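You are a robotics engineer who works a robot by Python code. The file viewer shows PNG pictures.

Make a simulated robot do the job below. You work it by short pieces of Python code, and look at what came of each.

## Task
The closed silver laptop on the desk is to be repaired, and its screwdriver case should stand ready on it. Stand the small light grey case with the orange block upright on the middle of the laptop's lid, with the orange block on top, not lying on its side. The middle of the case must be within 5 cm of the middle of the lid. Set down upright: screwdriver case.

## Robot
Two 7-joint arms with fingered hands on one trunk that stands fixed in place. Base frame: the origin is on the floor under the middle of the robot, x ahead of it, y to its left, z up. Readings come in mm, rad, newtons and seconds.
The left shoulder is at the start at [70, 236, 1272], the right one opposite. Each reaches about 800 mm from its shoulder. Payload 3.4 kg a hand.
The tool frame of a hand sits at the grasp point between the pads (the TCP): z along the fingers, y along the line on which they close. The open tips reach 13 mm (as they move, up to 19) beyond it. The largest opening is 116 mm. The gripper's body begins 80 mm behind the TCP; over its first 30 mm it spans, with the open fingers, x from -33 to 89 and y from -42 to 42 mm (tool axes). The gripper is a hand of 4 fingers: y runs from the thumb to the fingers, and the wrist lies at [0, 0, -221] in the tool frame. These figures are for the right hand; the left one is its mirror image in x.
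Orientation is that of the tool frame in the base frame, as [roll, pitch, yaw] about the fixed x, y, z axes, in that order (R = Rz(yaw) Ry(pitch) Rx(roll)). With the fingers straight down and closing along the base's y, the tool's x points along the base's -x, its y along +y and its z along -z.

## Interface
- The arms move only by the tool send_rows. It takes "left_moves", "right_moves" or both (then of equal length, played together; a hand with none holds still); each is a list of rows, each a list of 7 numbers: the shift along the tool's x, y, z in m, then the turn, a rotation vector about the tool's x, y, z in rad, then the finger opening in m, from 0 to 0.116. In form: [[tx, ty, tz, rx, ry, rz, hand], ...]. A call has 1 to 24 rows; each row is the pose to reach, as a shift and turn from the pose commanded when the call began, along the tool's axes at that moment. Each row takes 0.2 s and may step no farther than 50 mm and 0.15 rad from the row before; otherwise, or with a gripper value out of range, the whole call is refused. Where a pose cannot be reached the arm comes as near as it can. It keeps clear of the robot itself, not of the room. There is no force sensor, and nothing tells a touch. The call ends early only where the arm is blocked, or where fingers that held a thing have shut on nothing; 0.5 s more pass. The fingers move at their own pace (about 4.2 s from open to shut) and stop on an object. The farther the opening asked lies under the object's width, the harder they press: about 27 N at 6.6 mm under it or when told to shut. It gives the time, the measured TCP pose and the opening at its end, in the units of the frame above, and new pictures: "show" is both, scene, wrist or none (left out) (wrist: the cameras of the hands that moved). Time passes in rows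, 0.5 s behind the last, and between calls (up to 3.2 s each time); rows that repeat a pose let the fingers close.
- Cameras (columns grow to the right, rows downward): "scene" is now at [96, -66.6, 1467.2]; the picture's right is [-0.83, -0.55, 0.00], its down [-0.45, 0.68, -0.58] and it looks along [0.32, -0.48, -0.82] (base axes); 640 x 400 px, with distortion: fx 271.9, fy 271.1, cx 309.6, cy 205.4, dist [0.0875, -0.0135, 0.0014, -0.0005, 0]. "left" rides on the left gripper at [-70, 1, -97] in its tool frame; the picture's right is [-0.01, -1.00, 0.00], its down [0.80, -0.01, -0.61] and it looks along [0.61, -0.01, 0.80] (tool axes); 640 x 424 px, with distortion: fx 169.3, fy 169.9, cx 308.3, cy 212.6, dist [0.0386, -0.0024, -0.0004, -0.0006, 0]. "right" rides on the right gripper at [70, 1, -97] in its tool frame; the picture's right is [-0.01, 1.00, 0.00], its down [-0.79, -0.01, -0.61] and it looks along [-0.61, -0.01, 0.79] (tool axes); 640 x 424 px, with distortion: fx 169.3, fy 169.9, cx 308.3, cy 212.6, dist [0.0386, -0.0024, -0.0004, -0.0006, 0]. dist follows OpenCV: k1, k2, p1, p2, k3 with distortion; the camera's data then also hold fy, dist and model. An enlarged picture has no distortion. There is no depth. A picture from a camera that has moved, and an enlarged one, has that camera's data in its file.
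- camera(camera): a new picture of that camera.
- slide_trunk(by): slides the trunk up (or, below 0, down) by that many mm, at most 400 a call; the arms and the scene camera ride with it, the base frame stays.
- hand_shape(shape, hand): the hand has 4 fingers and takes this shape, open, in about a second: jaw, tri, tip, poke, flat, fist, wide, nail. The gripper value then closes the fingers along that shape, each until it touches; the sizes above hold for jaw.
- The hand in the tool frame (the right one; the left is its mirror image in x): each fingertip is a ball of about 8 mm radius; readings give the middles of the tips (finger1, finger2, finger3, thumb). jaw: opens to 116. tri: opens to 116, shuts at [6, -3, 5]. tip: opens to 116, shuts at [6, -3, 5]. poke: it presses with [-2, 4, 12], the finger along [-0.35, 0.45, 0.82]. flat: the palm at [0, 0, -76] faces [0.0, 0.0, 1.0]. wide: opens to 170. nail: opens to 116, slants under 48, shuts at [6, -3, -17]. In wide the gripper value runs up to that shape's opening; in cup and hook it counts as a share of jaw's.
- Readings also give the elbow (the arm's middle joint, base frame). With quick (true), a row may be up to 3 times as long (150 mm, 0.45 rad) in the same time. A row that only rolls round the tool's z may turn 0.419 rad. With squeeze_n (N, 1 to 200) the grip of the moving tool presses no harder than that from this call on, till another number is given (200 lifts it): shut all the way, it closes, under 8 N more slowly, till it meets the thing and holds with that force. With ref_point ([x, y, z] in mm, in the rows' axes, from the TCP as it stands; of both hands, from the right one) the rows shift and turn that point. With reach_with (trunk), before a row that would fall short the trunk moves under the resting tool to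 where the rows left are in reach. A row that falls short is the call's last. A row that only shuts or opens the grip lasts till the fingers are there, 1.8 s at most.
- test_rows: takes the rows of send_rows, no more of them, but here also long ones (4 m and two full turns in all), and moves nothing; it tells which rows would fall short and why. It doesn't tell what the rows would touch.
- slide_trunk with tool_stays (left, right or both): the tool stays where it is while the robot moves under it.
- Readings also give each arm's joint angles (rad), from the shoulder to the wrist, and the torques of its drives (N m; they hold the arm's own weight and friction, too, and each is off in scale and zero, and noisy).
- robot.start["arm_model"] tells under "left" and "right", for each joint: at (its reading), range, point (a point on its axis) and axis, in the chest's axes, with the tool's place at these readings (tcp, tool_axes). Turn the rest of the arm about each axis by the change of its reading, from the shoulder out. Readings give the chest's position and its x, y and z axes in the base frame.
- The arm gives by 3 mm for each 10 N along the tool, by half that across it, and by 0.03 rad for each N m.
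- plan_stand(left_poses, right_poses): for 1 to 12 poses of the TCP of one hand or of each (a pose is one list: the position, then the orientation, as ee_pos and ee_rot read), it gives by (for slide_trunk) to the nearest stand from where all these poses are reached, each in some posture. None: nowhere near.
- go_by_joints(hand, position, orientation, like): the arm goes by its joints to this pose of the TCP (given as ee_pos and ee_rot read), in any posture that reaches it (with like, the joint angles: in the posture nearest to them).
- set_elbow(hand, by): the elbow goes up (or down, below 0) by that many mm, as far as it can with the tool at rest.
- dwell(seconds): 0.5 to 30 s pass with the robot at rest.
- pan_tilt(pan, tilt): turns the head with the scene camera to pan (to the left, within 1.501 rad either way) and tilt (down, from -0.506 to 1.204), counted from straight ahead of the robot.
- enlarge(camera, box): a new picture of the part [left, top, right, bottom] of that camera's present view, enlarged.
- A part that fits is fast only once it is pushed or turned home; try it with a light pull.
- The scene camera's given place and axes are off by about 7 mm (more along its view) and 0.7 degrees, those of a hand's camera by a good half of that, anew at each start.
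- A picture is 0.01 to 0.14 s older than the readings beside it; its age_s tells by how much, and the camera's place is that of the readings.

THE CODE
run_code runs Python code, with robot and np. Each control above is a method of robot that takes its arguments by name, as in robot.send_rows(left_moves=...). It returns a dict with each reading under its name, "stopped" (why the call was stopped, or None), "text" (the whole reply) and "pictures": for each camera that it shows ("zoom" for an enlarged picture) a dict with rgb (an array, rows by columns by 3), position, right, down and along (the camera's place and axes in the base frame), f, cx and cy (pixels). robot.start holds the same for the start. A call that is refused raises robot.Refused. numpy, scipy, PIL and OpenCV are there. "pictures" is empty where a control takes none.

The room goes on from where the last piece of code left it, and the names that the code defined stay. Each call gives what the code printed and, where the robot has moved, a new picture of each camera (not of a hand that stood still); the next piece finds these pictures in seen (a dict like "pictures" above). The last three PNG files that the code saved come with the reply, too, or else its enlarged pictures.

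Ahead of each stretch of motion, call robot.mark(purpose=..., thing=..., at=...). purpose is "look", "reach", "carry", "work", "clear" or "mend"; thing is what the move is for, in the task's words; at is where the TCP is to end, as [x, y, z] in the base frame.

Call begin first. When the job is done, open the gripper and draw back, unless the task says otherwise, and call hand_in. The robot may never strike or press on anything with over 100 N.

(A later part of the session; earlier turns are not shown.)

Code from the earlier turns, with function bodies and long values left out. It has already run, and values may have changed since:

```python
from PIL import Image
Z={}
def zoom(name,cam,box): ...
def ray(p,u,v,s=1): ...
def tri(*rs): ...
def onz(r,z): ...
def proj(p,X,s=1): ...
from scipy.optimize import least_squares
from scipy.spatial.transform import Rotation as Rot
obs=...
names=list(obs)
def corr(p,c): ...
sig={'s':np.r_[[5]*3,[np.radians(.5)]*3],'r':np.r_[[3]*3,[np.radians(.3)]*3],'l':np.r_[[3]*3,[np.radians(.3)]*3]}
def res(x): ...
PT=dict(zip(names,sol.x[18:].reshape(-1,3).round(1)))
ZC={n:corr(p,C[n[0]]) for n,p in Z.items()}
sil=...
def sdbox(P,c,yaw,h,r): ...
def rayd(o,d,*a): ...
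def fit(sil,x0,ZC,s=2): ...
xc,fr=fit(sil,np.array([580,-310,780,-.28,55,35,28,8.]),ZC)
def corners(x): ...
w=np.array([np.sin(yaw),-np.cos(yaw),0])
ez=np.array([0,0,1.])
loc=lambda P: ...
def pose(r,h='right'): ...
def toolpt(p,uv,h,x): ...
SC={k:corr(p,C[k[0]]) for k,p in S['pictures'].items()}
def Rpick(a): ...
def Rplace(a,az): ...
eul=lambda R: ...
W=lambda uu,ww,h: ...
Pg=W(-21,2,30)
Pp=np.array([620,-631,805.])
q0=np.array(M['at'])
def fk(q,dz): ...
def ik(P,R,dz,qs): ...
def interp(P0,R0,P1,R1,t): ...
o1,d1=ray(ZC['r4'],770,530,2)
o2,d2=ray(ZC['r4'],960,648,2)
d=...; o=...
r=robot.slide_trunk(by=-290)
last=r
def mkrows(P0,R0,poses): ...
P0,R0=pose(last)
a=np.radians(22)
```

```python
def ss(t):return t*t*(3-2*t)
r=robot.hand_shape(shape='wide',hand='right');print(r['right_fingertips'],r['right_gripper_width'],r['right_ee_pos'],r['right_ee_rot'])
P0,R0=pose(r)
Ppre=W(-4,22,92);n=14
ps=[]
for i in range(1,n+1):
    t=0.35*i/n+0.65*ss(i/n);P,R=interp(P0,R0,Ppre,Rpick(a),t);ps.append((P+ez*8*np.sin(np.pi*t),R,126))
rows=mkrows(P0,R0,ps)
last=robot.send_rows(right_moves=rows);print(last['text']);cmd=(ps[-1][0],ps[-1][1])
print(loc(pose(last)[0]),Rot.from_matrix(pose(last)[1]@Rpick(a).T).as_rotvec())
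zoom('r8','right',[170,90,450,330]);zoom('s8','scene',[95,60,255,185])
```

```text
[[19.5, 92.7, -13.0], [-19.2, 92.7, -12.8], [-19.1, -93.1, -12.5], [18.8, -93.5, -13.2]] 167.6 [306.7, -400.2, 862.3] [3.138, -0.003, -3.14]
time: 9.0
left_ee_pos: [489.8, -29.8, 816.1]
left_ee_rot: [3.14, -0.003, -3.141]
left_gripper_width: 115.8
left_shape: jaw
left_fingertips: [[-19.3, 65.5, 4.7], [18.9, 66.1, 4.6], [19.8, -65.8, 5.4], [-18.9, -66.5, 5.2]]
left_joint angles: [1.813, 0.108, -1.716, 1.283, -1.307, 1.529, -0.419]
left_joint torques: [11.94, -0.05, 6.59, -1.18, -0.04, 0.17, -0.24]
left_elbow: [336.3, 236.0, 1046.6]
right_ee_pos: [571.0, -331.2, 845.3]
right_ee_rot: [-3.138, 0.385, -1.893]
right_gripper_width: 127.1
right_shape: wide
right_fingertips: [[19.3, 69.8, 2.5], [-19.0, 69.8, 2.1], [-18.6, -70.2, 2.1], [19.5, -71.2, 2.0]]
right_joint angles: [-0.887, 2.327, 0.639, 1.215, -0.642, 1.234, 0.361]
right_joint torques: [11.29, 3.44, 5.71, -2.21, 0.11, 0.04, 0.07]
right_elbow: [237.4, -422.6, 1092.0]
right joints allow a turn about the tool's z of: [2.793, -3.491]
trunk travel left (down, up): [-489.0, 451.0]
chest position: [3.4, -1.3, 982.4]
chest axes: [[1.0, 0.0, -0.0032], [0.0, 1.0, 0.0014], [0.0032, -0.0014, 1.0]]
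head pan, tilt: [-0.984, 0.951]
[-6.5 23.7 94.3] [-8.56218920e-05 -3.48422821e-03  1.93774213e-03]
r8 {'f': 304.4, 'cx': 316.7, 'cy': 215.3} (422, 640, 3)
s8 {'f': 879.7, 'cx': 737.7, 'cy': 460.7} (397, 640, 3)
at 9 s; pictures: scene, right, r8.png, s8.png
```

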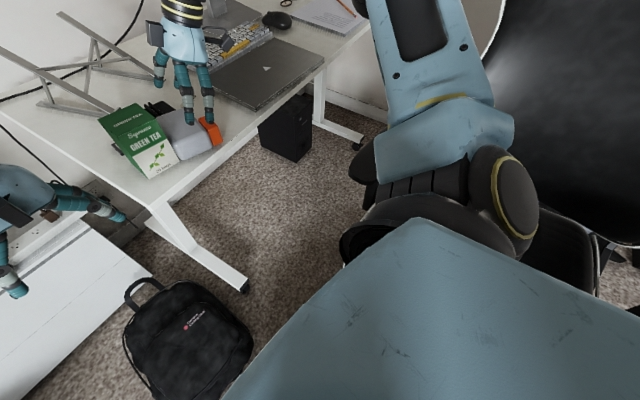

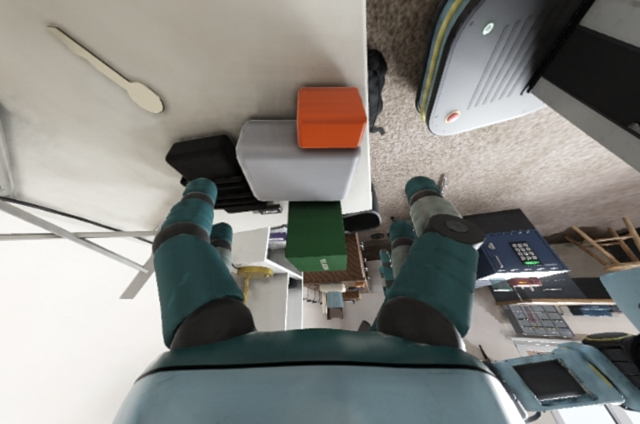

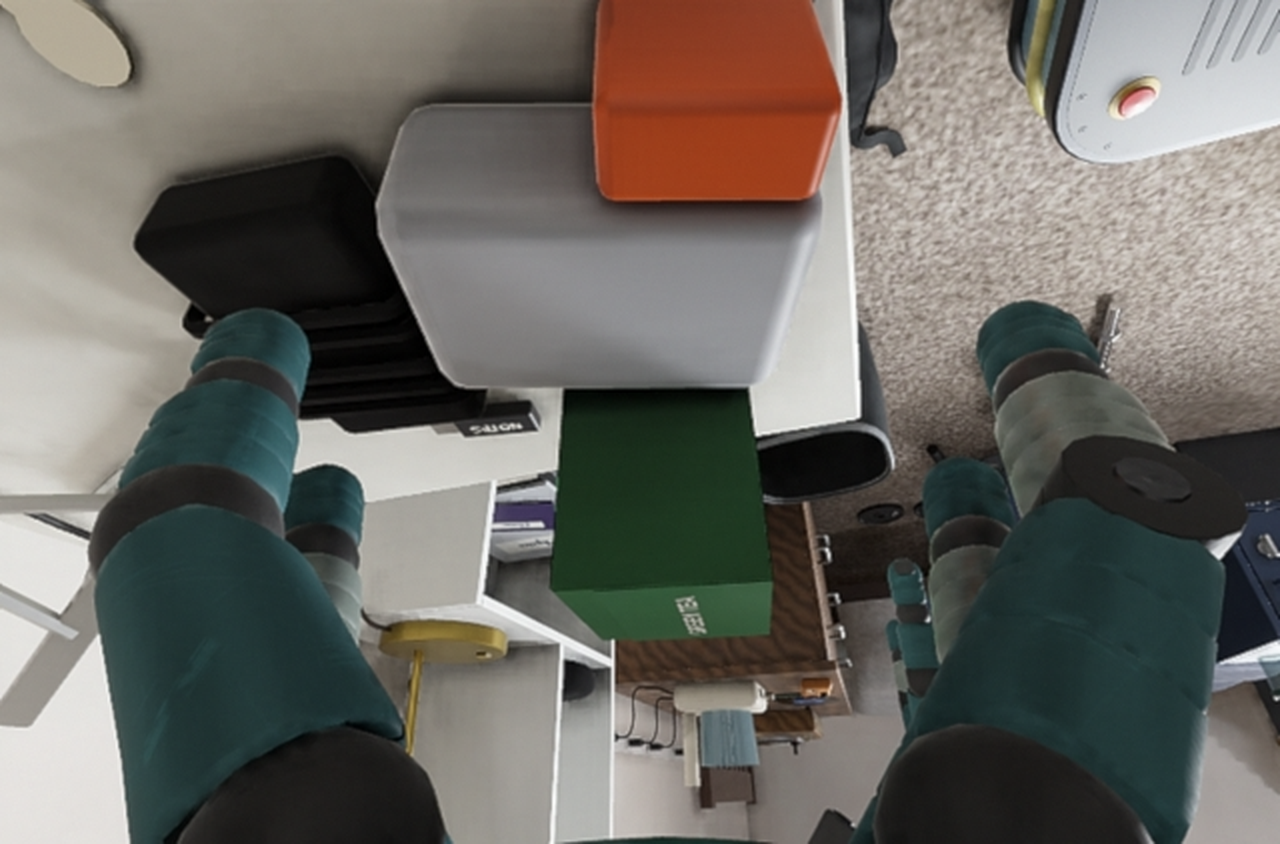

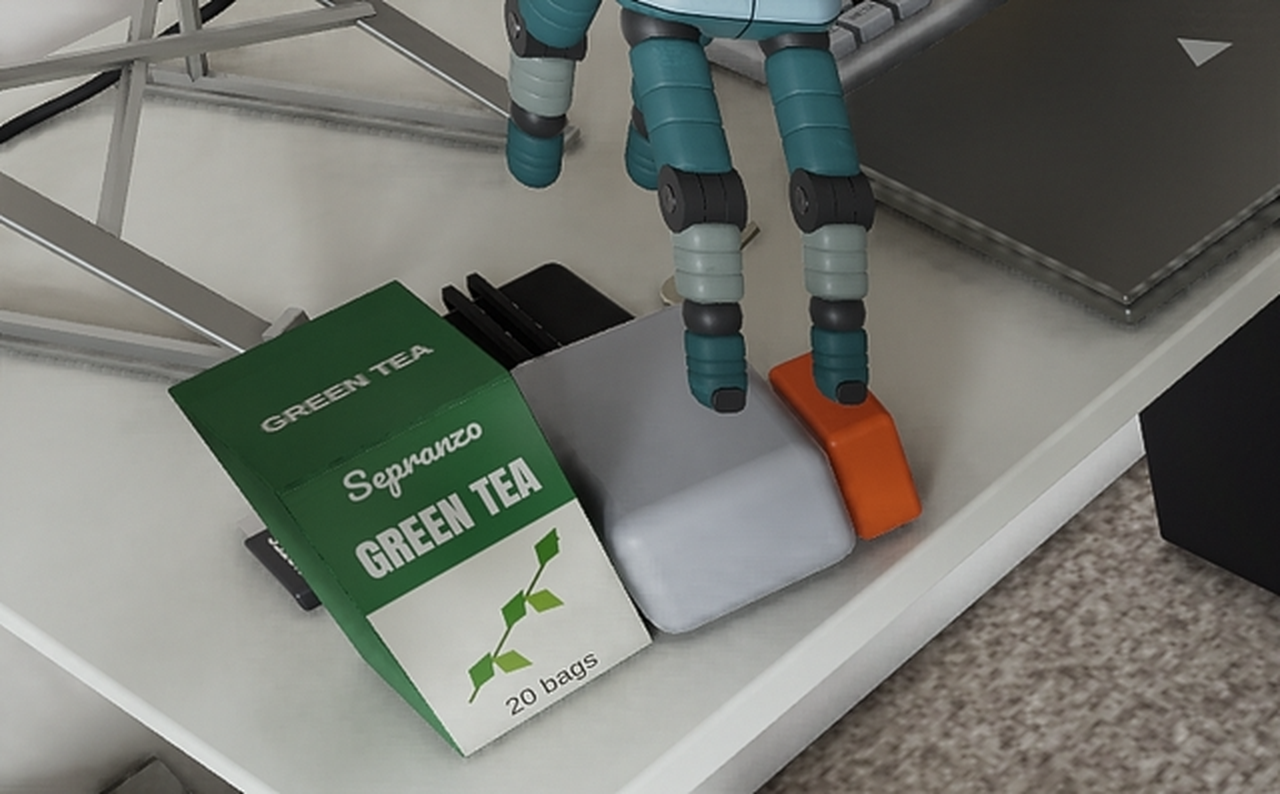

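```python
stand={n:0 for n in Z};stand.update(s6=1,r7=1,s7=1,r8=2,s8=2)
obs2={k:list(v) for k,v in obs.items()}
add={'A':[('s6',415,156),('s8',396,281),('r8',551,589)],'B':[('s6',557,268),('s8',511,371),('r8',771,582)],
'C':[('s6',272,421),('s8',281,493),('r8',769,634)],'D':[('s6',132,291),('s8',168,389),('r8',603,640)],
'Bb':[('s6',734,603),('s8',652,640),('r7',980,248)],'Cb':[('s6',501,748),('s8',465,757)],
'key':[('s6',782,162),('r7',272,588),('s7',183,653)],'Lnl':[('s7',668,664),('s8',1127,297)],'Lfl':[('s7',293,482)],
'tri1':[('s7',747,410),('s8',1198,67)],'tri2':[('s7',785,385),('s8',1233,44)],'tri3':[('s7',724,379),('s8',1176,39)]}
for k in add:obs2[k]+=[(n,x,y,2) for n,x,y in add[k]]
sil2=dict(sil);sil2.update(s6=[(620,239),(700,207),(830,221),(860,259),(830,573),(920,531),(765,594)],
r7=[(740,189),(900,223),(1000,307),(950,555),(850,637),(700,689),(560,670),(462,560)],
r8=[(480,104),(560,103),(390,158),(400,281),(425,337),(500,387),(700,388),(790,311),(808,260)])
P2,R2=pose(last);tips=np.array([[19,70.3,2.2],[-19,70.3,2.2],[-19,-70.3,2.2],[19,-70.3,2.2]])@R2.T+P2
tipsil={'r8':[(0,1030,301),(0,978,345),(0,992,316),(1,958,458),(1,924,490),(2,328,464),(2,363,493),(3,260,308),(3,310,352),(3,296,322)],
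's8':[(2,537,188),(2,511,170),(2,561,168),(3,628,170),(3,648,190),(1,690,390),(0,815,380)]}
def cam(n,x):
    i='srl'.index(n[0]);c=x[6*i:6*i+6]*sig[n[0]];p=Z[n];B=np.c_[p['right'],p['down'],p['along']]
    j=18+6*(3*stand[n]+i);e=x[j:j+6]*np.r_[[.6]*3,[.0015]*3]
    return corr(p,np.r_[B@c[:3],B@c[3:]]+e)
NC=18+54
def raysd(O,D,xb):
    t0=((xb[:3]-O)*D).sum(1);lo=t0-100;hi=t0+100
    f=lambda t:sdbox(O+t[:,None]*D,xb[:3],xb[3],xb[4:7],xb[7])
    for _ in range(45):
        m1=lo+(hi-lo)*.382;m2=lo+(hi-lo)*.618;k=f(m1)<f(m2);hi=np.where(k,m2,hi);lo=np.where(k,lo,m1)
    return f(lo)
def res2(x):
    cs={n:cam(n,x) for n in stand};xb=x[NC:NC+8];X=x[NC+8:].reshape(-1,3);r=list(x[:NC])
    for k,P in zip(names,X):
        for n,uu,v,s in obs2[k]:r+=list((proj(cs[n],P,s)[0]-[uu,v])/s/0.9)
    rs=[ray(cs[n],uu,v,2) for n in sil2 for uu,v in sil2[n]]
    r+=list(raysd(np.array([q[0] for q in rs]),np.array([q[1] for q in rs]),xb)/0.6)
    for n in tipsil:
        for i,uu,v in tipsil[n]:
            o,d=ray(cs[n],uu,v,2);r.append((np.linalg.norm(np.cross(tips[i]-o,d))-8)/0.7)
    return np.array(r)
so=least_squares(res2,np.r_[np.zeros(NC),xc,np.array([PT[k] for k in names]).ravel()],max_nfev=15)
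XS=so.x;print(XS[:18].round(2),np.abs(so.fun).max(),so.fun[-17:].round(1))
xb=XS[NC:NC+8];print(loc(xb[:3]),xb[3:].round(3))
PT2=dict(zip(names,XS[NC+8:].reshape(-1,3).round(1)))
for k in PT2:print(k,PT2[k],loc(PT2[k]))
print('Lfr',onz(ray(cam('s7',XS),808,182,2),PT2['Lnl'][2]),'Lnr',onz(ray(cam('s2',XS),1018,338,2),PT2['Lnl'][2]))
zoom('r9','right',[160,115,290,225]);stand['r9']=2
im=np.array(Image.open('r9.png')).astype(float)/255;Image.fromarray((255*im**0.45).astype('uint8')).save('r9.png')
```

```text
[-1.24  0.54 -0.23 -0.41  0.82  0.19 -0.13 -1.11 -0.81  1.15 -0.54  0.26
 -0.65 -0.19 -1.53  1.18  1.   -0.99] 1.6307282287315477 [-0.8 -0.1 -0.3  0.5 -0.3  0.4 -0.6 -0.2 -0.   0.1  0.  -0.8 -0.   0.6
  0.8 -0.1  0.8]
[ 4.4 -1.2 18.5] [-0.329 55.128 37.685 25.639 11.147]
A [ 621.3 -268.6  853.8] [ 21.2 -51.7 102.8]
B [ 557.4 -258.7  855. ] [-42.5 -40.6 104. ]
C [ 567.6 -191.4  854.3] [ -54.4 -107.7  103.3]
D [ 631.6 -200.6  854.2] [   9.2 -119.4  103.2]
Bb [ 557.6 -258.8  746. ] [-42.3 -40.6  -5. ]
Cb [ 568.6 -190.9  745.3] [ -53.6 -108.5   -5.7]
key [ 695.1 -401.   746.9] [133.4  50.2  -4.1]
keytip [ 707.4 -446.4  745.1] [159.6  89.2  -5.9]
Lnl [ 534.7 -480.4  757.9] [  6.8 176.7   6.9]
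Lfl [ 728.7 -491.2  756.2] [194.1 124.9   5.2]
tri1 [ 613.1 -624.3  759.6] [127.1 288.    8.6]
tri2 [ 613.8 -649.2  758. ] [135.8 311.3   7. ]
tri3 [ 636.4 -637.9  758.6] [153.6 293.4   7.6]
Lfr [ 712.3 -792.4  757.9] Lnr [ 519.7 -782.3  757.9]
r9 {'f': 660.1, 'cx': 636.1, 'cy': 374.3} (422, 640, 3)
at 9 s; pictures: r9.png
```

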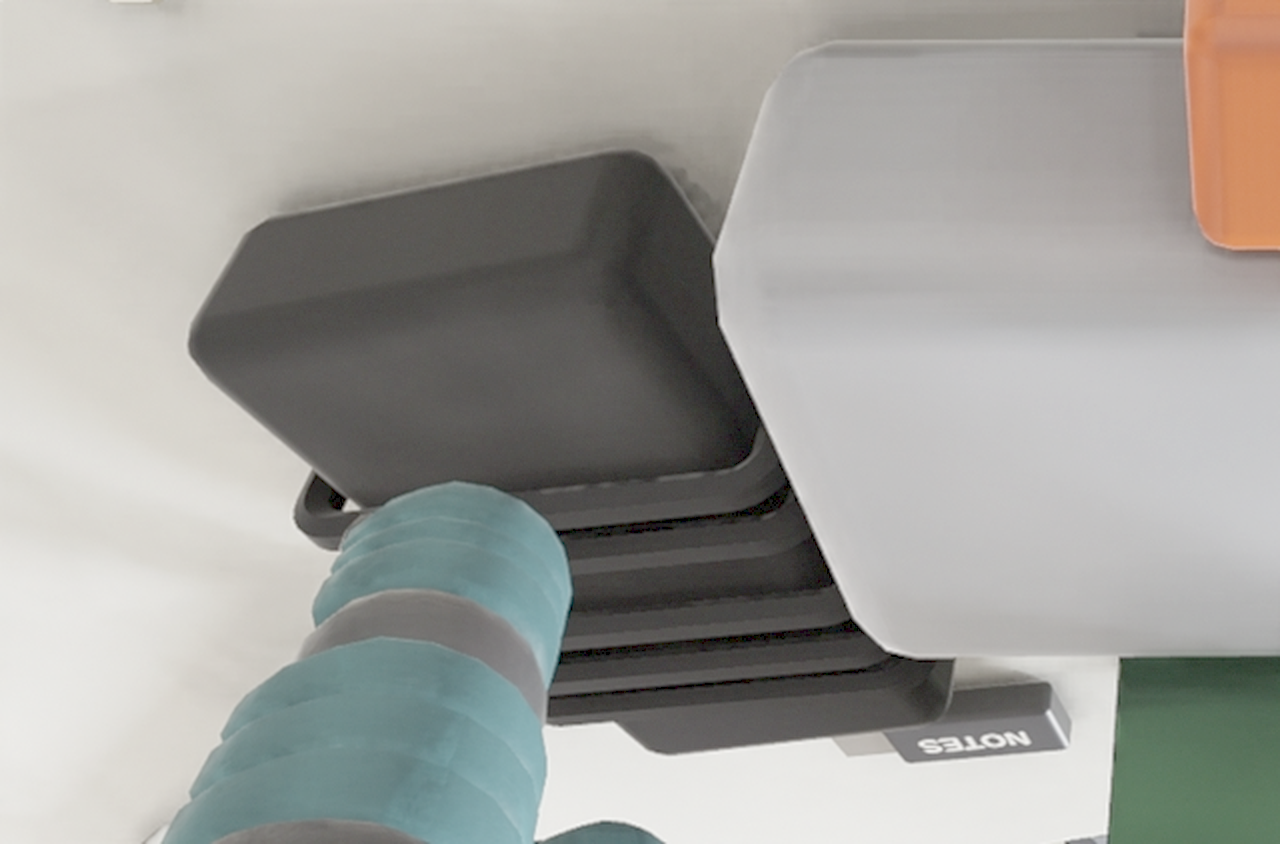

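```python
cc=xb[:3].copy();yaw=xb[3];u=np.array([np.cos(yaw),np.sin(yaw),0]);w=np.array([np.sin(yaw),-np.cos(yaw),0]);ZD=744.5
loc=lambda P:np.array([(P-cc)@u,(P-cc)@w,P[2]-ZD]).round(1)
W=lambda uu,ww,h:np.r_[cc[:2],ZD]+uu*u+ww*w+h*ez
cm=lambda n:cam(n,XS)
X,e=tri(ray(cm('s3'),614,209,2),ray(cm('r3'),446,628,2),ray(cm('s6'),512,148,2),ray(cm('r7'),553,780,2),ray(cm('r9'),325,538,2));print('rib1 far top',loc(X),e)
for nme,q,h in(('rib1',(735,483),36),('rib2',(770,540),36),('rib3',(810,608),36),('rib5',(915,712),36),('brick nr top',(615,270),28),('brick nr bot',(640,152),2)):
    print(nme,loc(onz(ray(cm('r9'),*q,2),ZD+h)))
print('tcp',loc(P2),[loc(t) for t in tips])
T=np.array([[19,70.3,2.2],[-19,70.3,2.2],[-19,-70.3,2.2],[19,-70.3,2.2]])
for p in[(-3,2,46),(-21,1,42),(-21,0,27)]:print([loc(W(*p)+Rpick(a)@t).tolist() for t in T])
```

```text
rib1 far top [131.5 -20.   36.1] [0.6, 0.6, 0.2, 0.2, 0.9]
rib1 [66.  -8.6 36. ]
rib2 [ 65.2 -20.8  36. ]
rib3 [ 64.4 -37.3  36. ]
rib5 [ 55.1 -68.   36. ]
brick nr top [72.  20.9 28. ]
brick nr bot [76.1 19.   2. ]
tcp [-10.8  24.9 100.8] [array([-80.9,  42.1,  91.4]), array([-81.2,   6.9, 105.7]), array([ 59.4,   6.1, 106.1]), array([59.7, 41.3, 91.9])]
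[[-73.3, 18.8, 36.8], [-73.3, -16.4, 51.1], [67.3, -16.4, 51.1], [67.3, 18.8, 36.8]]
[[-91.3, 17.8, 32.8], [-91.3, -17.4, 47.1], [49.3, -17.4, 47.1], [49.3, 17.8, 32.8]]
[[-91.3, 16.8, 17.8], [-91.3, -18.4, 32.1], [49.3, -18.4, 32.1], [49.3, 16.8, 17.8]]
at 9 s; pictures: none, as the robot has not moved
```

```python
Rg=Rpick(a)
def go(ps,**k):
    global last,cmd
    last=robot.send_rows(right_moves=mkrows(cmd[0],cmd[1],ps),**k)
    cmd=(ps[-1][0],ps[-1][1]);P,R=pose(last)
    print('stopped',last['stopped'],'t',last['time'],'P',P,'err',(P-cmd[0]).round(1),Rot.from_matrix(R@cmd[1].T).as_rotvec().round(3),'g',last['right_gripper_width'],last['right_fingertips'],last['right_joint angles'],last['right_joint torques'])
robot.mark(purpose='reach',thing='screwdriver case',at=[float(v) for v in W(-25,-4,28)])
path=[(-7.5,19,89),(-6,12,73),(-6,6,58),(-7,1,47),(-10.5,-1,41.5),(-15,-2,40),(-19.5,-2.5,39),(-23.5,-3,36.5),(-25.5,-3.5,32),(-25.5,-4,27.5)]
go([(W(*p),Rg,134) for p in path])
P,R=pose(last);print(loc(P),[loc(P+R@t).tolist() for t in last['right_fingertips']])
zoom('r10','right',[150,60,470,330]);zoom('s10','scene',[95,70,255,195]);stand.update(r10=2,s10=2)
```

```text
stopped None t 11.5 P [ 566.2 -299.   776. ] err [-0.2  0.   4. ] [-0.004 -0.003 -0.   ] g 131.6 [[18.6, 75.3, 0.3], [-18.5, 75.5, 0.1], [-18.8, -75.1, 0.6], [18.7, -72.7, 0.8]] [-0.967, 2.337, 0.597, 1.356, -0.66, 1.018, 0.408] [9.97, 3.87, 5.71, -2.1, 0.17, 0.17, 0.02]
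[-25.7  -4.   31.5] [[-101.0, 13.1, 24.0], [-101.2, -21.2, 38.0], [49.4, -21.6, 38.3], [47.0, 13.1, 24.1]]
r10 {'f': 272.1, 'cx': 317.0, 'cy': 237.3} (422, 640, 3)
s10 {'f': 878.5, 'cx': 737.4, 'cy': 429.6} (397, 640, 3)
at 11 s; pictures: scene, right, r10.png, s10.png
```

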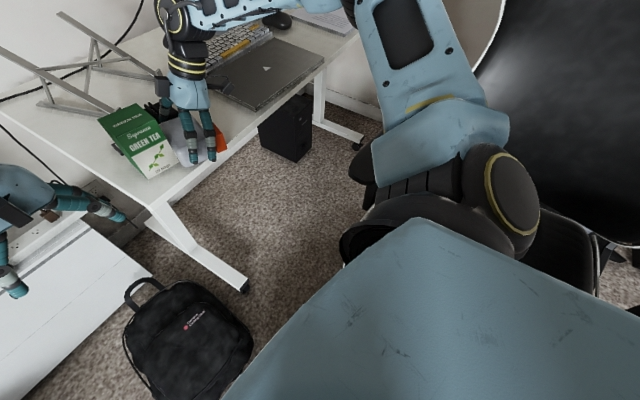

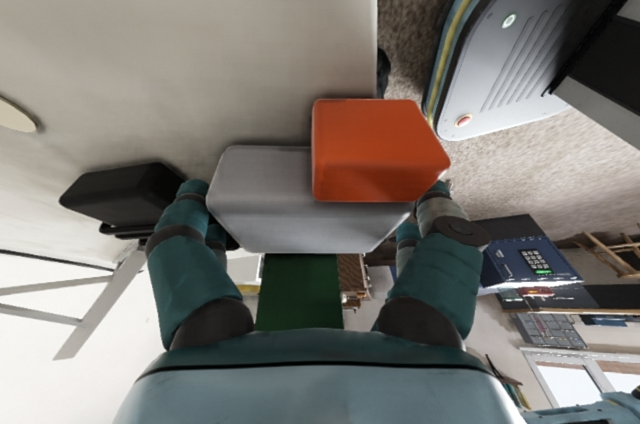

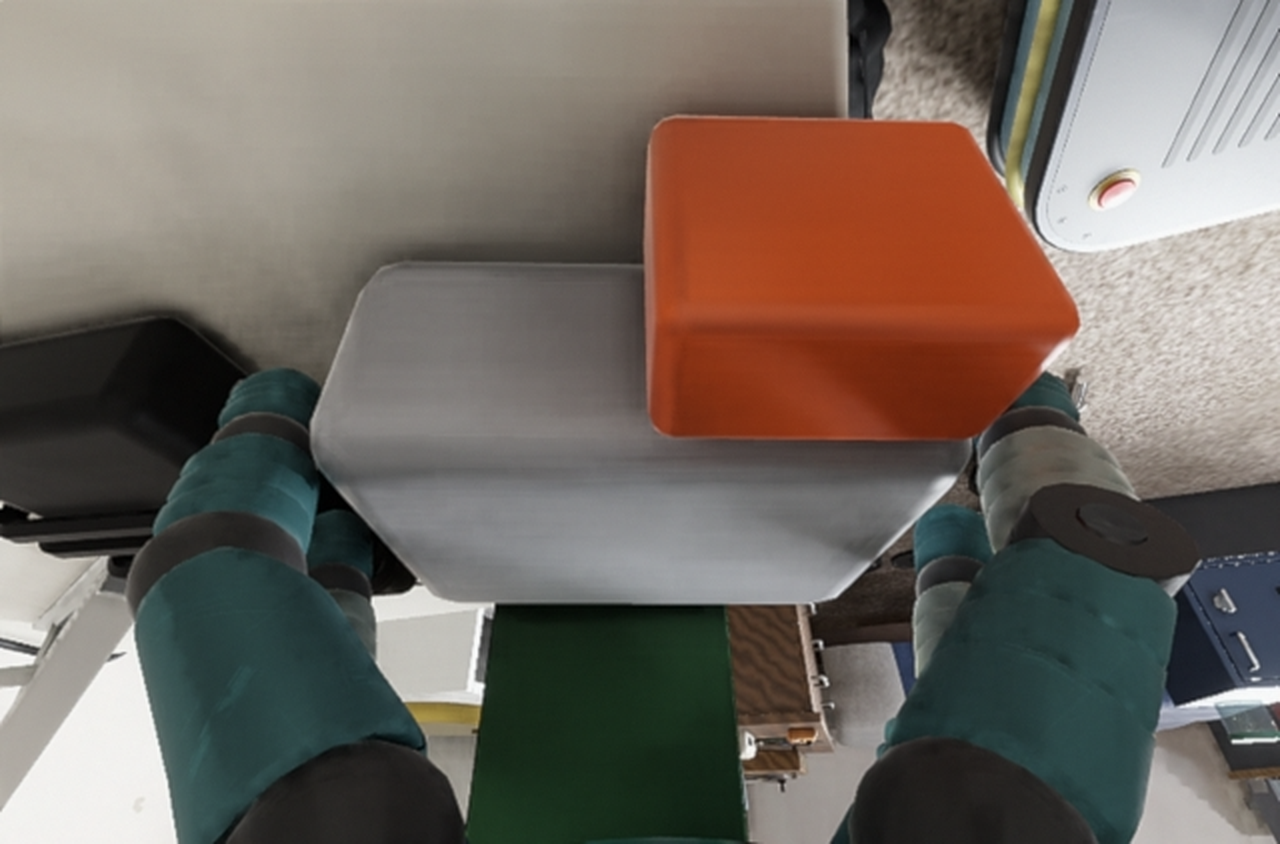

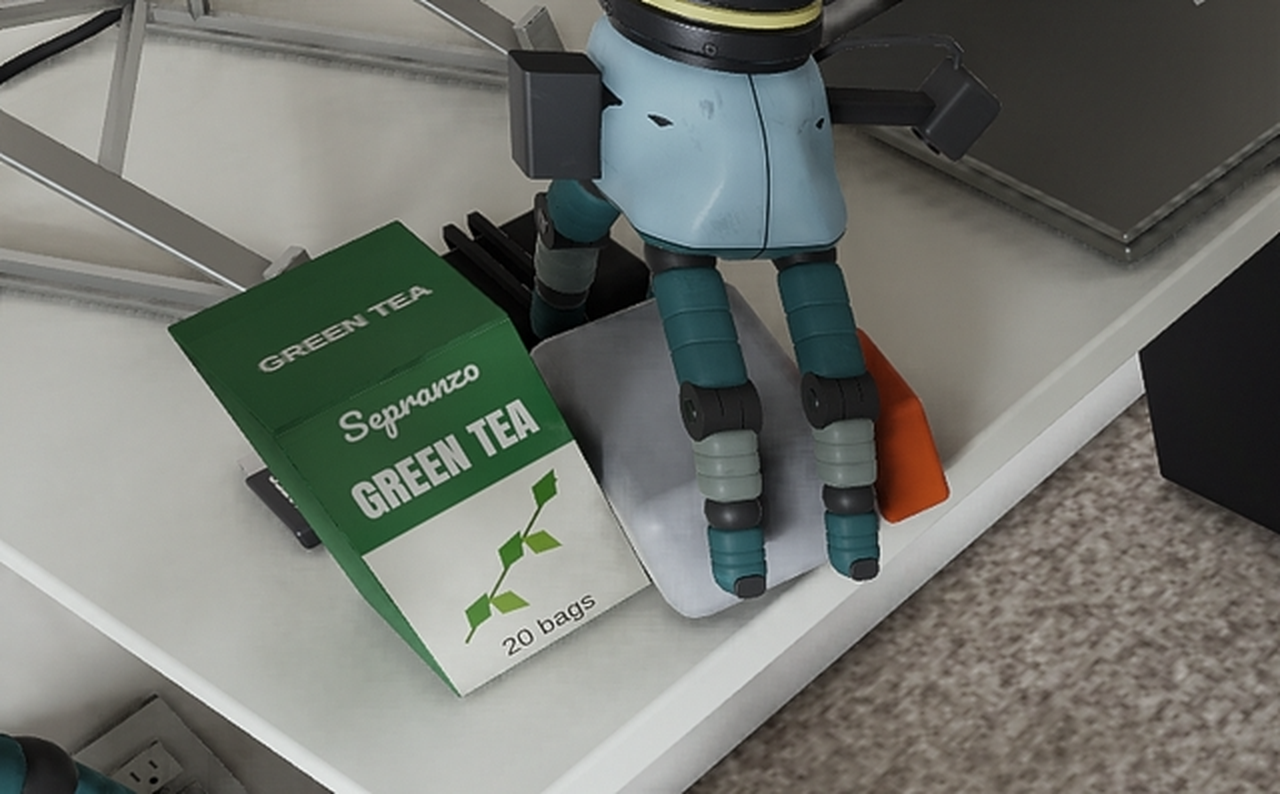

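```python
Pg=W(-24.5,-3.5,24.5)
robot.mark(purpose='reach',thing='screwdriver case',at=[float(v) for v in Pg])
go([(Pg,Rg,134),(Pg,Rg,98)],squeeze_n=22)
P,R=pose(last);print(loc(P),[loc(P+R@t).tolist() for t in last['right_fingertips']])
zoom('r11','right',[150,60,470,330]);zoom('s11','scene',[95,70,255,195]);stand.update(r11=2,s11=2)
```

```text
stopped None t 12.7 P [ 566.8 -298.4  774. ] err [-0.4  1.4  5. ] [-0.002 -0.006 -0.002] g 108.2 [[18.7, 64.7, 3.8], [-18.5, 62.1, 4.9], [-18.9, -67.1, 3.0], [19.3, -68.3, 1.9]] [-0.972, 2.337, 0.597, 1.354, -0.658, 1.012, 0.403] [8.87, 2.59, 3.86, -1.91, -0.33, -0.24, -0.02]
[-25.4  -4.7  29.5] [[-90.0, 11.0, 18.6], [-87.4, -23.9, 31.5], [41.8, -23.2, 34.2], [43.0, 12.6, 20.9]]
r11 {'f': 272.1, 'cx': 317.0, 'cy': 237.3} (422, 640, 3)
s11 {'f': 878.5, 'cx': 737.4, 'cy': 429.6} (397, 640, 3)
at 13 s; pictures: scene, right, r11.png, s11.png
```

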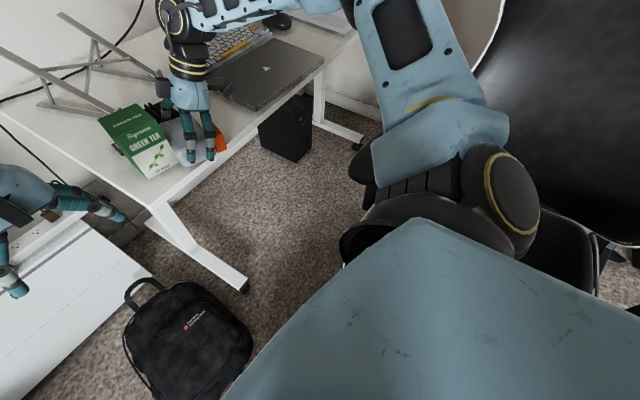

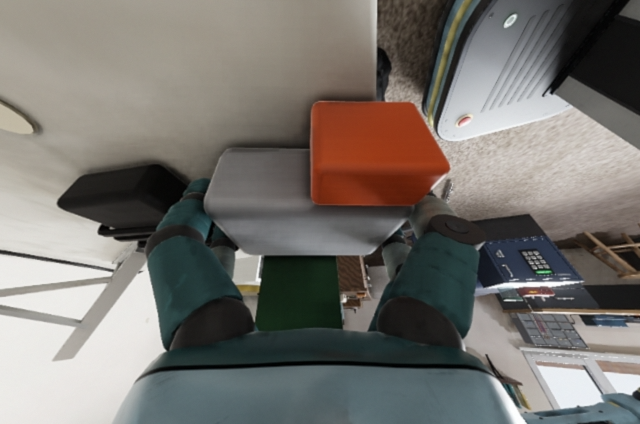

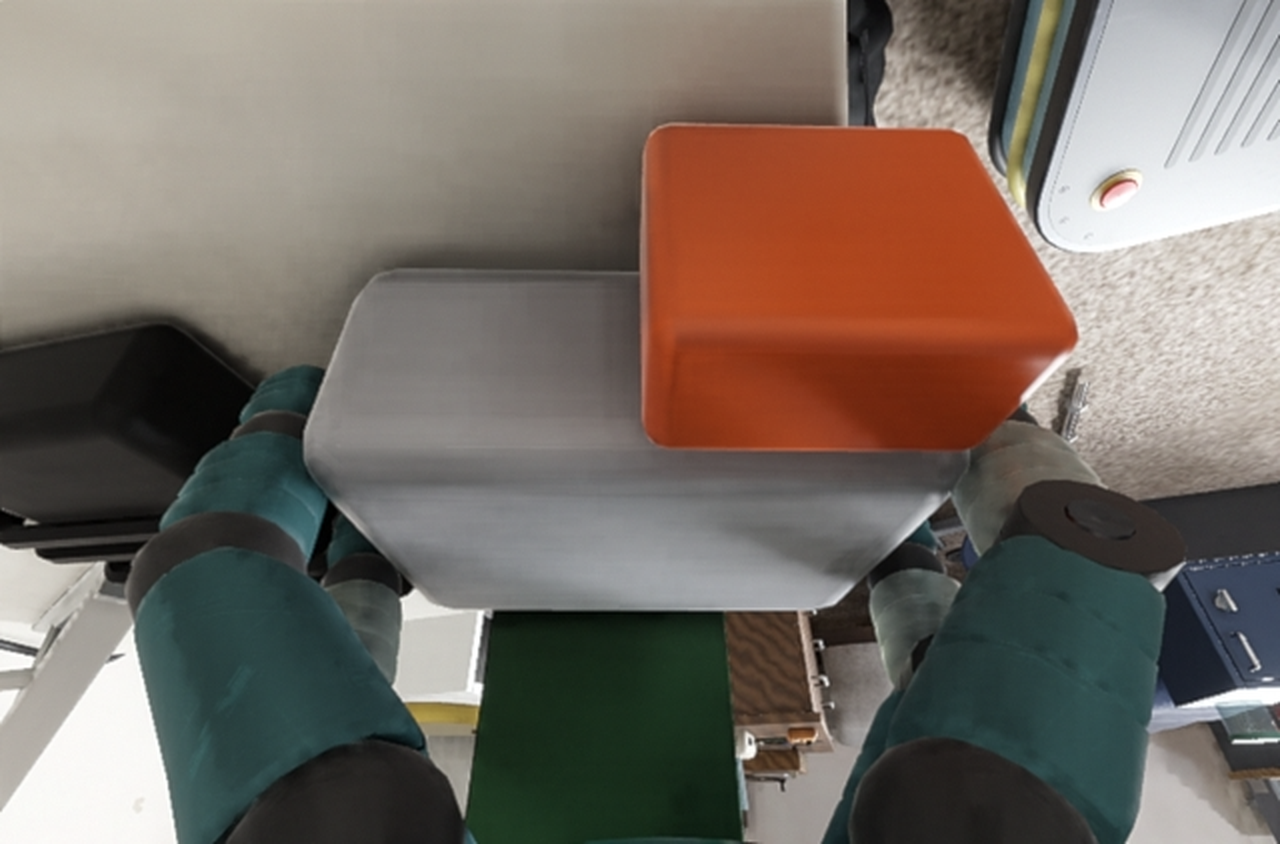

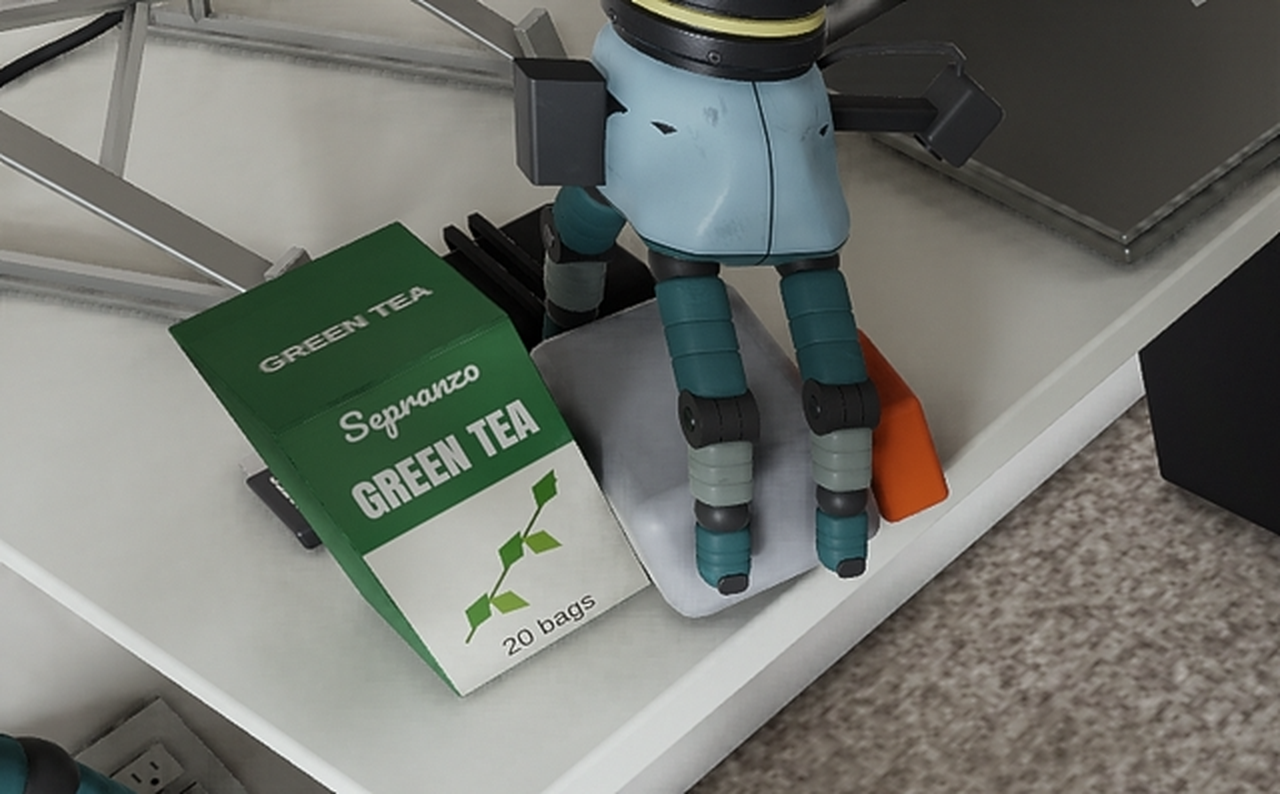

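```python
Pgm,Rgm=pose(last)
LID=np.array([624,-637,758.])
robot.mark(purpose='carry',thing='screwdriver case',at=[621.,-633.,792.])
path=[(-24.5,-2.5,30),(-24.5,0,39),(-23.5,5,52),(-21.5,13,66),(-18,23,78),(-14,33,86)]
go([(W(*p),Rg,98) for p in path])
zoom('r12','right',[150,60,470,330]);stand.update(r12=2)
```

```text
stopped None t 14.4 P [ 564.6 -338.2  832.5] err [-0.7 -0.4  2. ] [-0.002 -0.003 -0.   ] g 108.1 [[18.7, 64.7, 3.8], [-18.5, 62.1, 4.9], [-18.9, -67.1, 3.0], [19.3, -68.3, 1.9]] [-0.881, 2.288, 0.621, 1.258, -0.667, 1.204, 0.361] [10.98, 4.58, 6.94, -2.81, 0.33, -0.02, 0.0]
r12 {'f': 272.1, 'cx': 317.0, 'cy': 237.3} (422, 640, 3)
at 14 s; pictures: scene, right, r12.png
```

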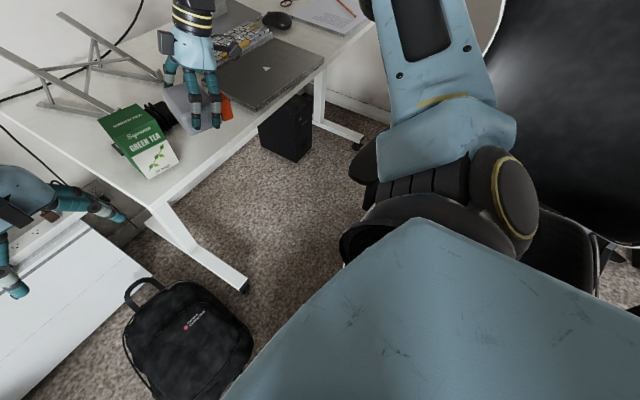

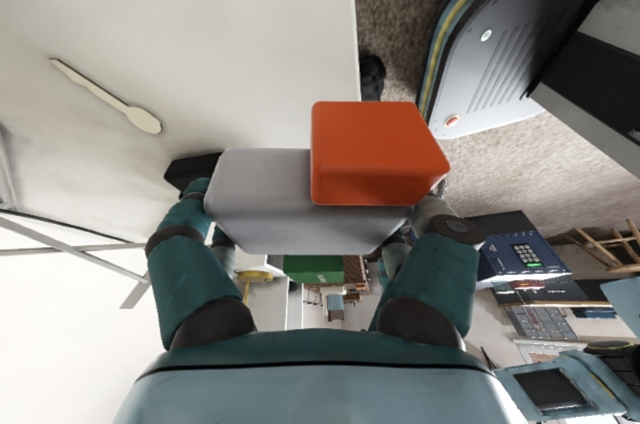

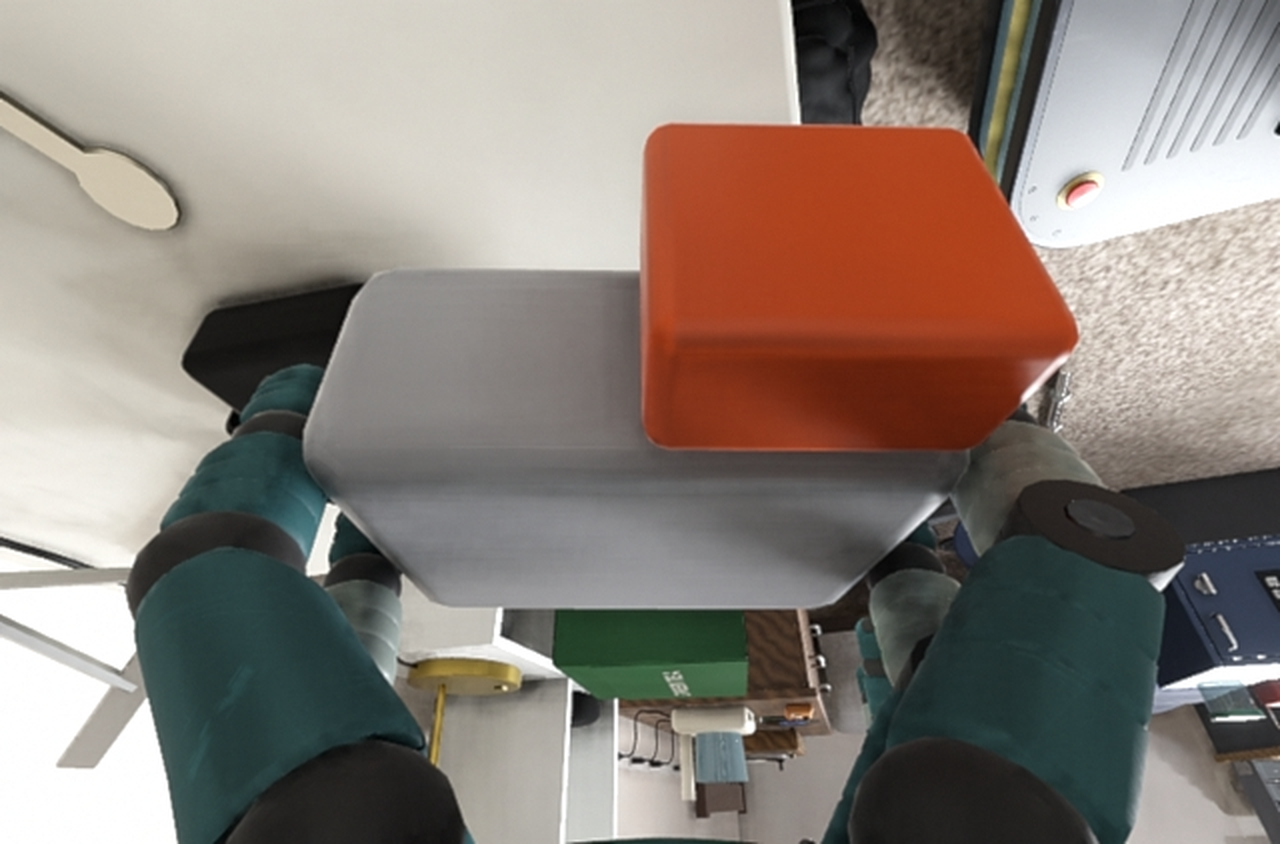

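```python
off=Rgm.T@(W(-23.2,0,25.5)-Pgm);Rrel=Rgm.T@np.c_[u,w,ez]
Rp=Rplace(a,np.radians(-50))
Pp=LID+ez*37.7-Rp@off;print(Pp,(Rp@Rrel).round(3))
n=20;ps=[];low=[]
cs=np.array([[i*44,j*26.5,k*14.5] for i in(-1,1) for j in(-1,1) for k in(-1,1)])@Rrel.T+off
for i in range(1,n+1):
    t=0.35*i/n+0.65*ss(i/n);P,R=interp(cmd[0],cmd[1],Pp+ez*22,Rp,t);P=P+ez*24*np.sin(np.pi*t**1.4)+np.array([8,0,0])*np.sin(np.pi*t);ps.append((P,R,98));low.append((cs@R.T+P)[:,2].min()-11)
print(np.round(low))
tr=robot.test_rows(right_moves=mkrows(cmd[0],cmd[1],ps))['text'];print(tr)
if 'every row is in reach' in tr and min(low)>775:
    robot.mark(purpose='carry',thing='screwdriver case',at=[float(v) for v in Pp])
    go(ps)
    zoom('r13','right',[150,60,470,330]);zoom('s13','scene',[190,0,340,120]);stand.update(r13=2,s13=2)
```

```text
[ 619.78054498 -635.30195085  790.96959751] [[ 0.77   0.002 -0.638]
 [ 0.638  0.001  0.77 ]
 [-0.002  1.    -0.   ]]
[800. 798. 797. 796. 795. 794. 794. 795. 796. 796. 797. 796. 795. 794.
 791. 789. 786. 784. 782. 780.]
every row is in reach
right fingertips at the last pose, as now bent (base frame): [[574.0, -685.0, 832.0], [569.0, -673.0, 796.0], [667.0, -589.0, 797.0], [677.0, -598.0, 833.0]]
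stopped None t 18.9 P [ 618.7 -634.7  815.2] err [-1.1  0.6  2.2] [ 0.001  0.003 -0.002] g 107.7 [[18.7, 64.7, 3.8], [-18.9, 60.9, 5.3], [-18.9, -67.1, 3.0], [19.3, -70.0, 0.7]] [-0.908, 2.314, 0.131, 1.365, -2.524, 0.735, 0.59] [10.99, 5.81, 4.75, -4.54, -0.68, 0.92, 0.05]
r13 {'f': 272.1, 'cx': 317.0, 'cy': 237.3} (422, 640, 3)
s13 {'f': 944.4, 'cx': 470.5, 'cy': 687.7} (397, 640, 3)
at 19 s; pictures: scene, right, r13.png, s13.png
```

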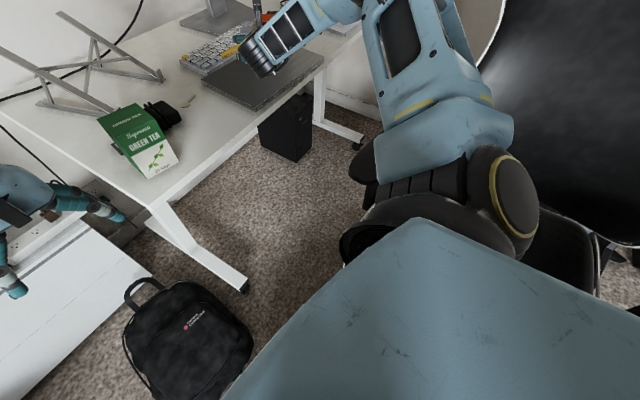

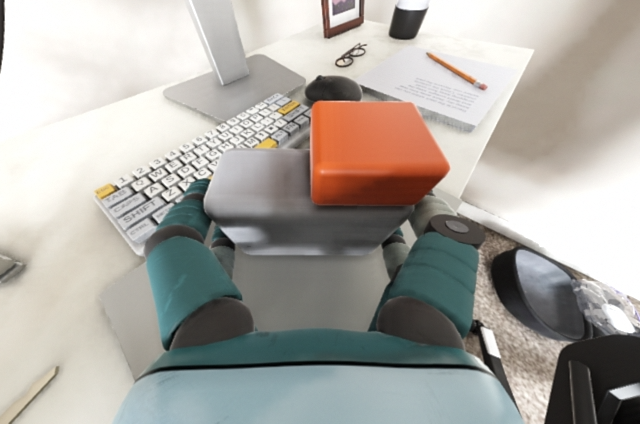

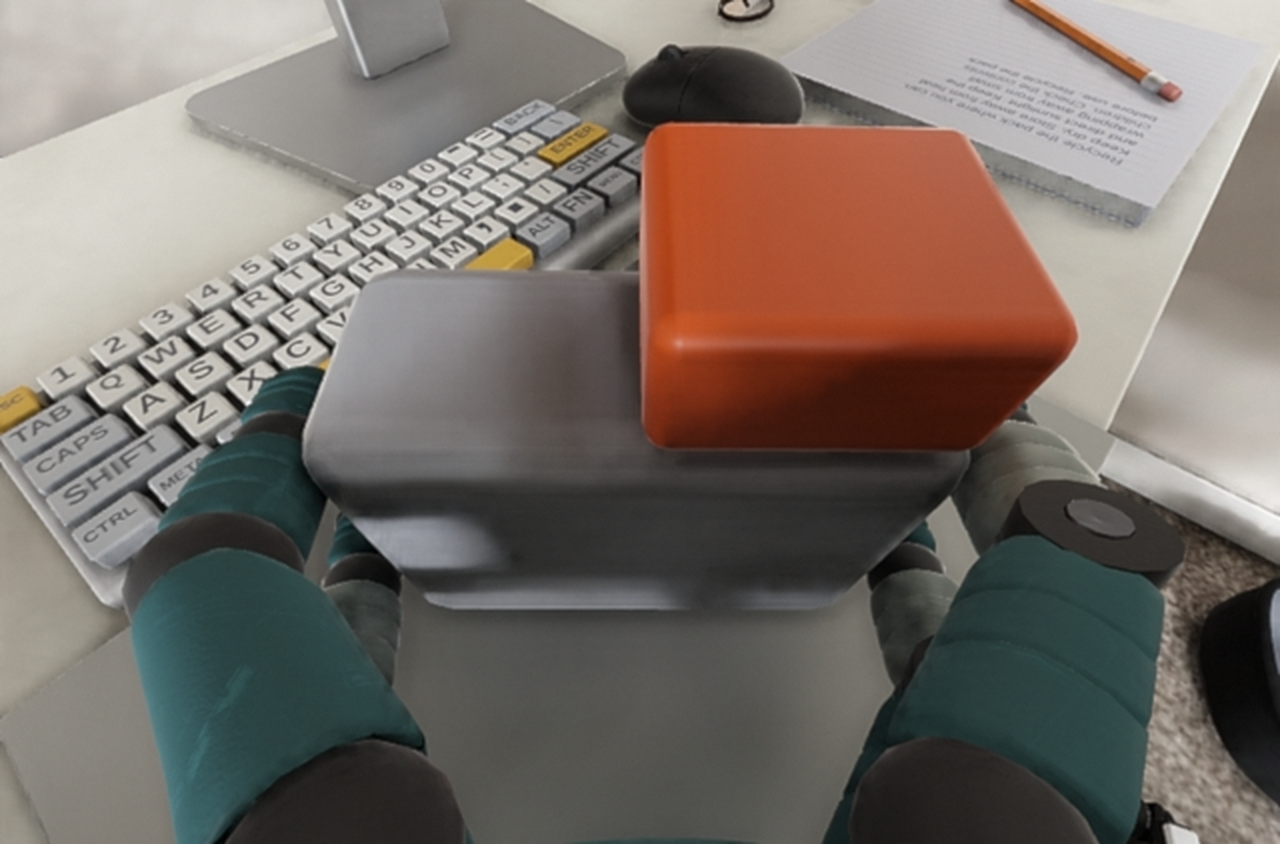

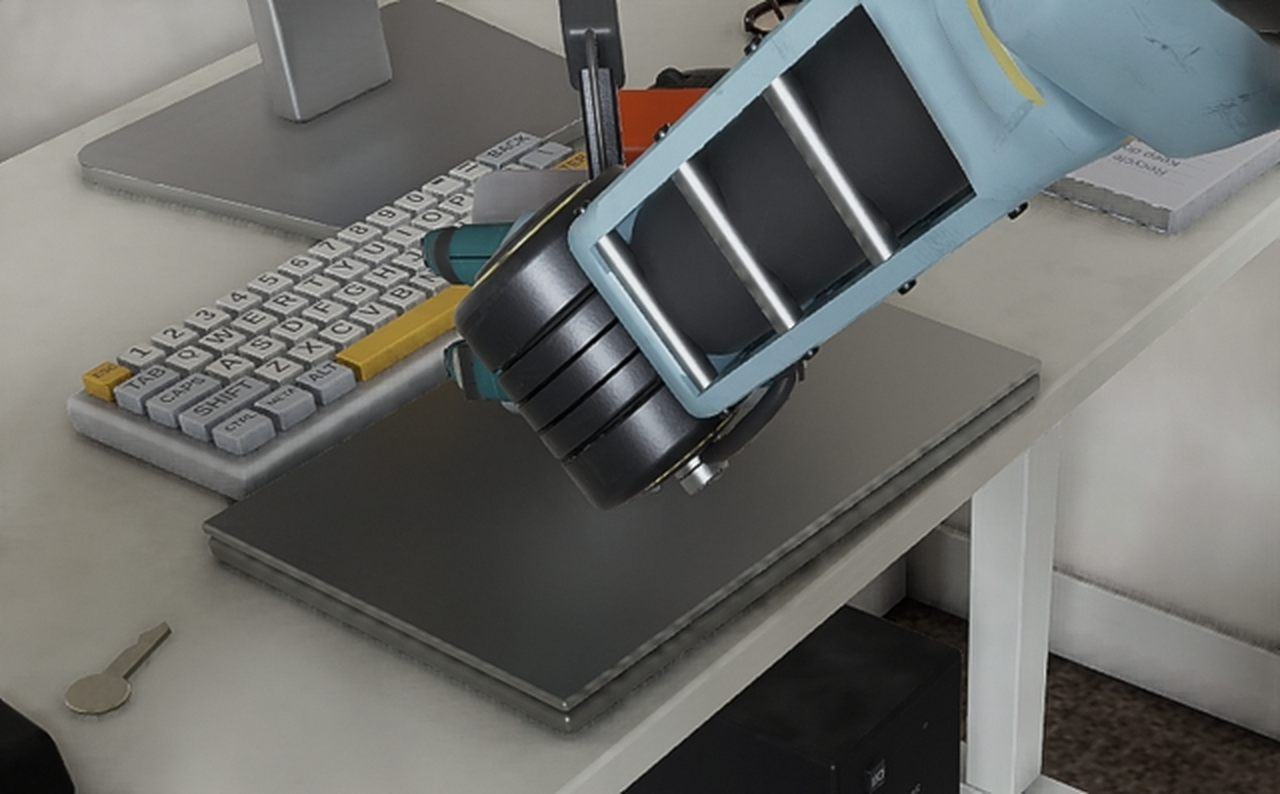

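```python
zoom('r14','right',[70,240,170,330]);stand.update(r14=2)
print('Lnr',tri(ray(cm('r13'),1116,438,2),ray(cm('s13'),1041,359,2),ray(cm('s2'),1018,338,2)))
print('pred Lfl',proj(cm('r14'),PT2['Lfl'],2),proj(cm('r14'),PT2['Lfl']+ez*3,2))
for top,bot in(((566,705),(568,734)),((203,525),(212,558)),((1041,359),(1037,391))):
    B=onz(ray(cm('s13'),*bot,2),ZD);print(B,tri((B,ez),ray(cm('s13'),*top,2)))
```

```text
r14 {'f': 822.6, 'cx': 1187.7, 'cy': -125.5} (422, 640, 3)
Lnr (array([ 518.1, -780.1,  760.5]), [0.6, 0.3, 0.4])
pred Lfl [[498.75343847 455.89892027]] [[466.65783062 451.15403632]]
[ 536.  -480.2  744.5] (array([ 535.6, -480.6,  756.6]), [0.6, 0.6])
[ 726.5 -488.4  744.5] (array([ 726.3, -488.7,  758.3]), [0.4, 0.4])
[ 520.8 -782.7  744.5] (array([ 520.3, -783. ,  758.5]), [0.5, 0.5])
at 19 s; pictures: r14.png
```

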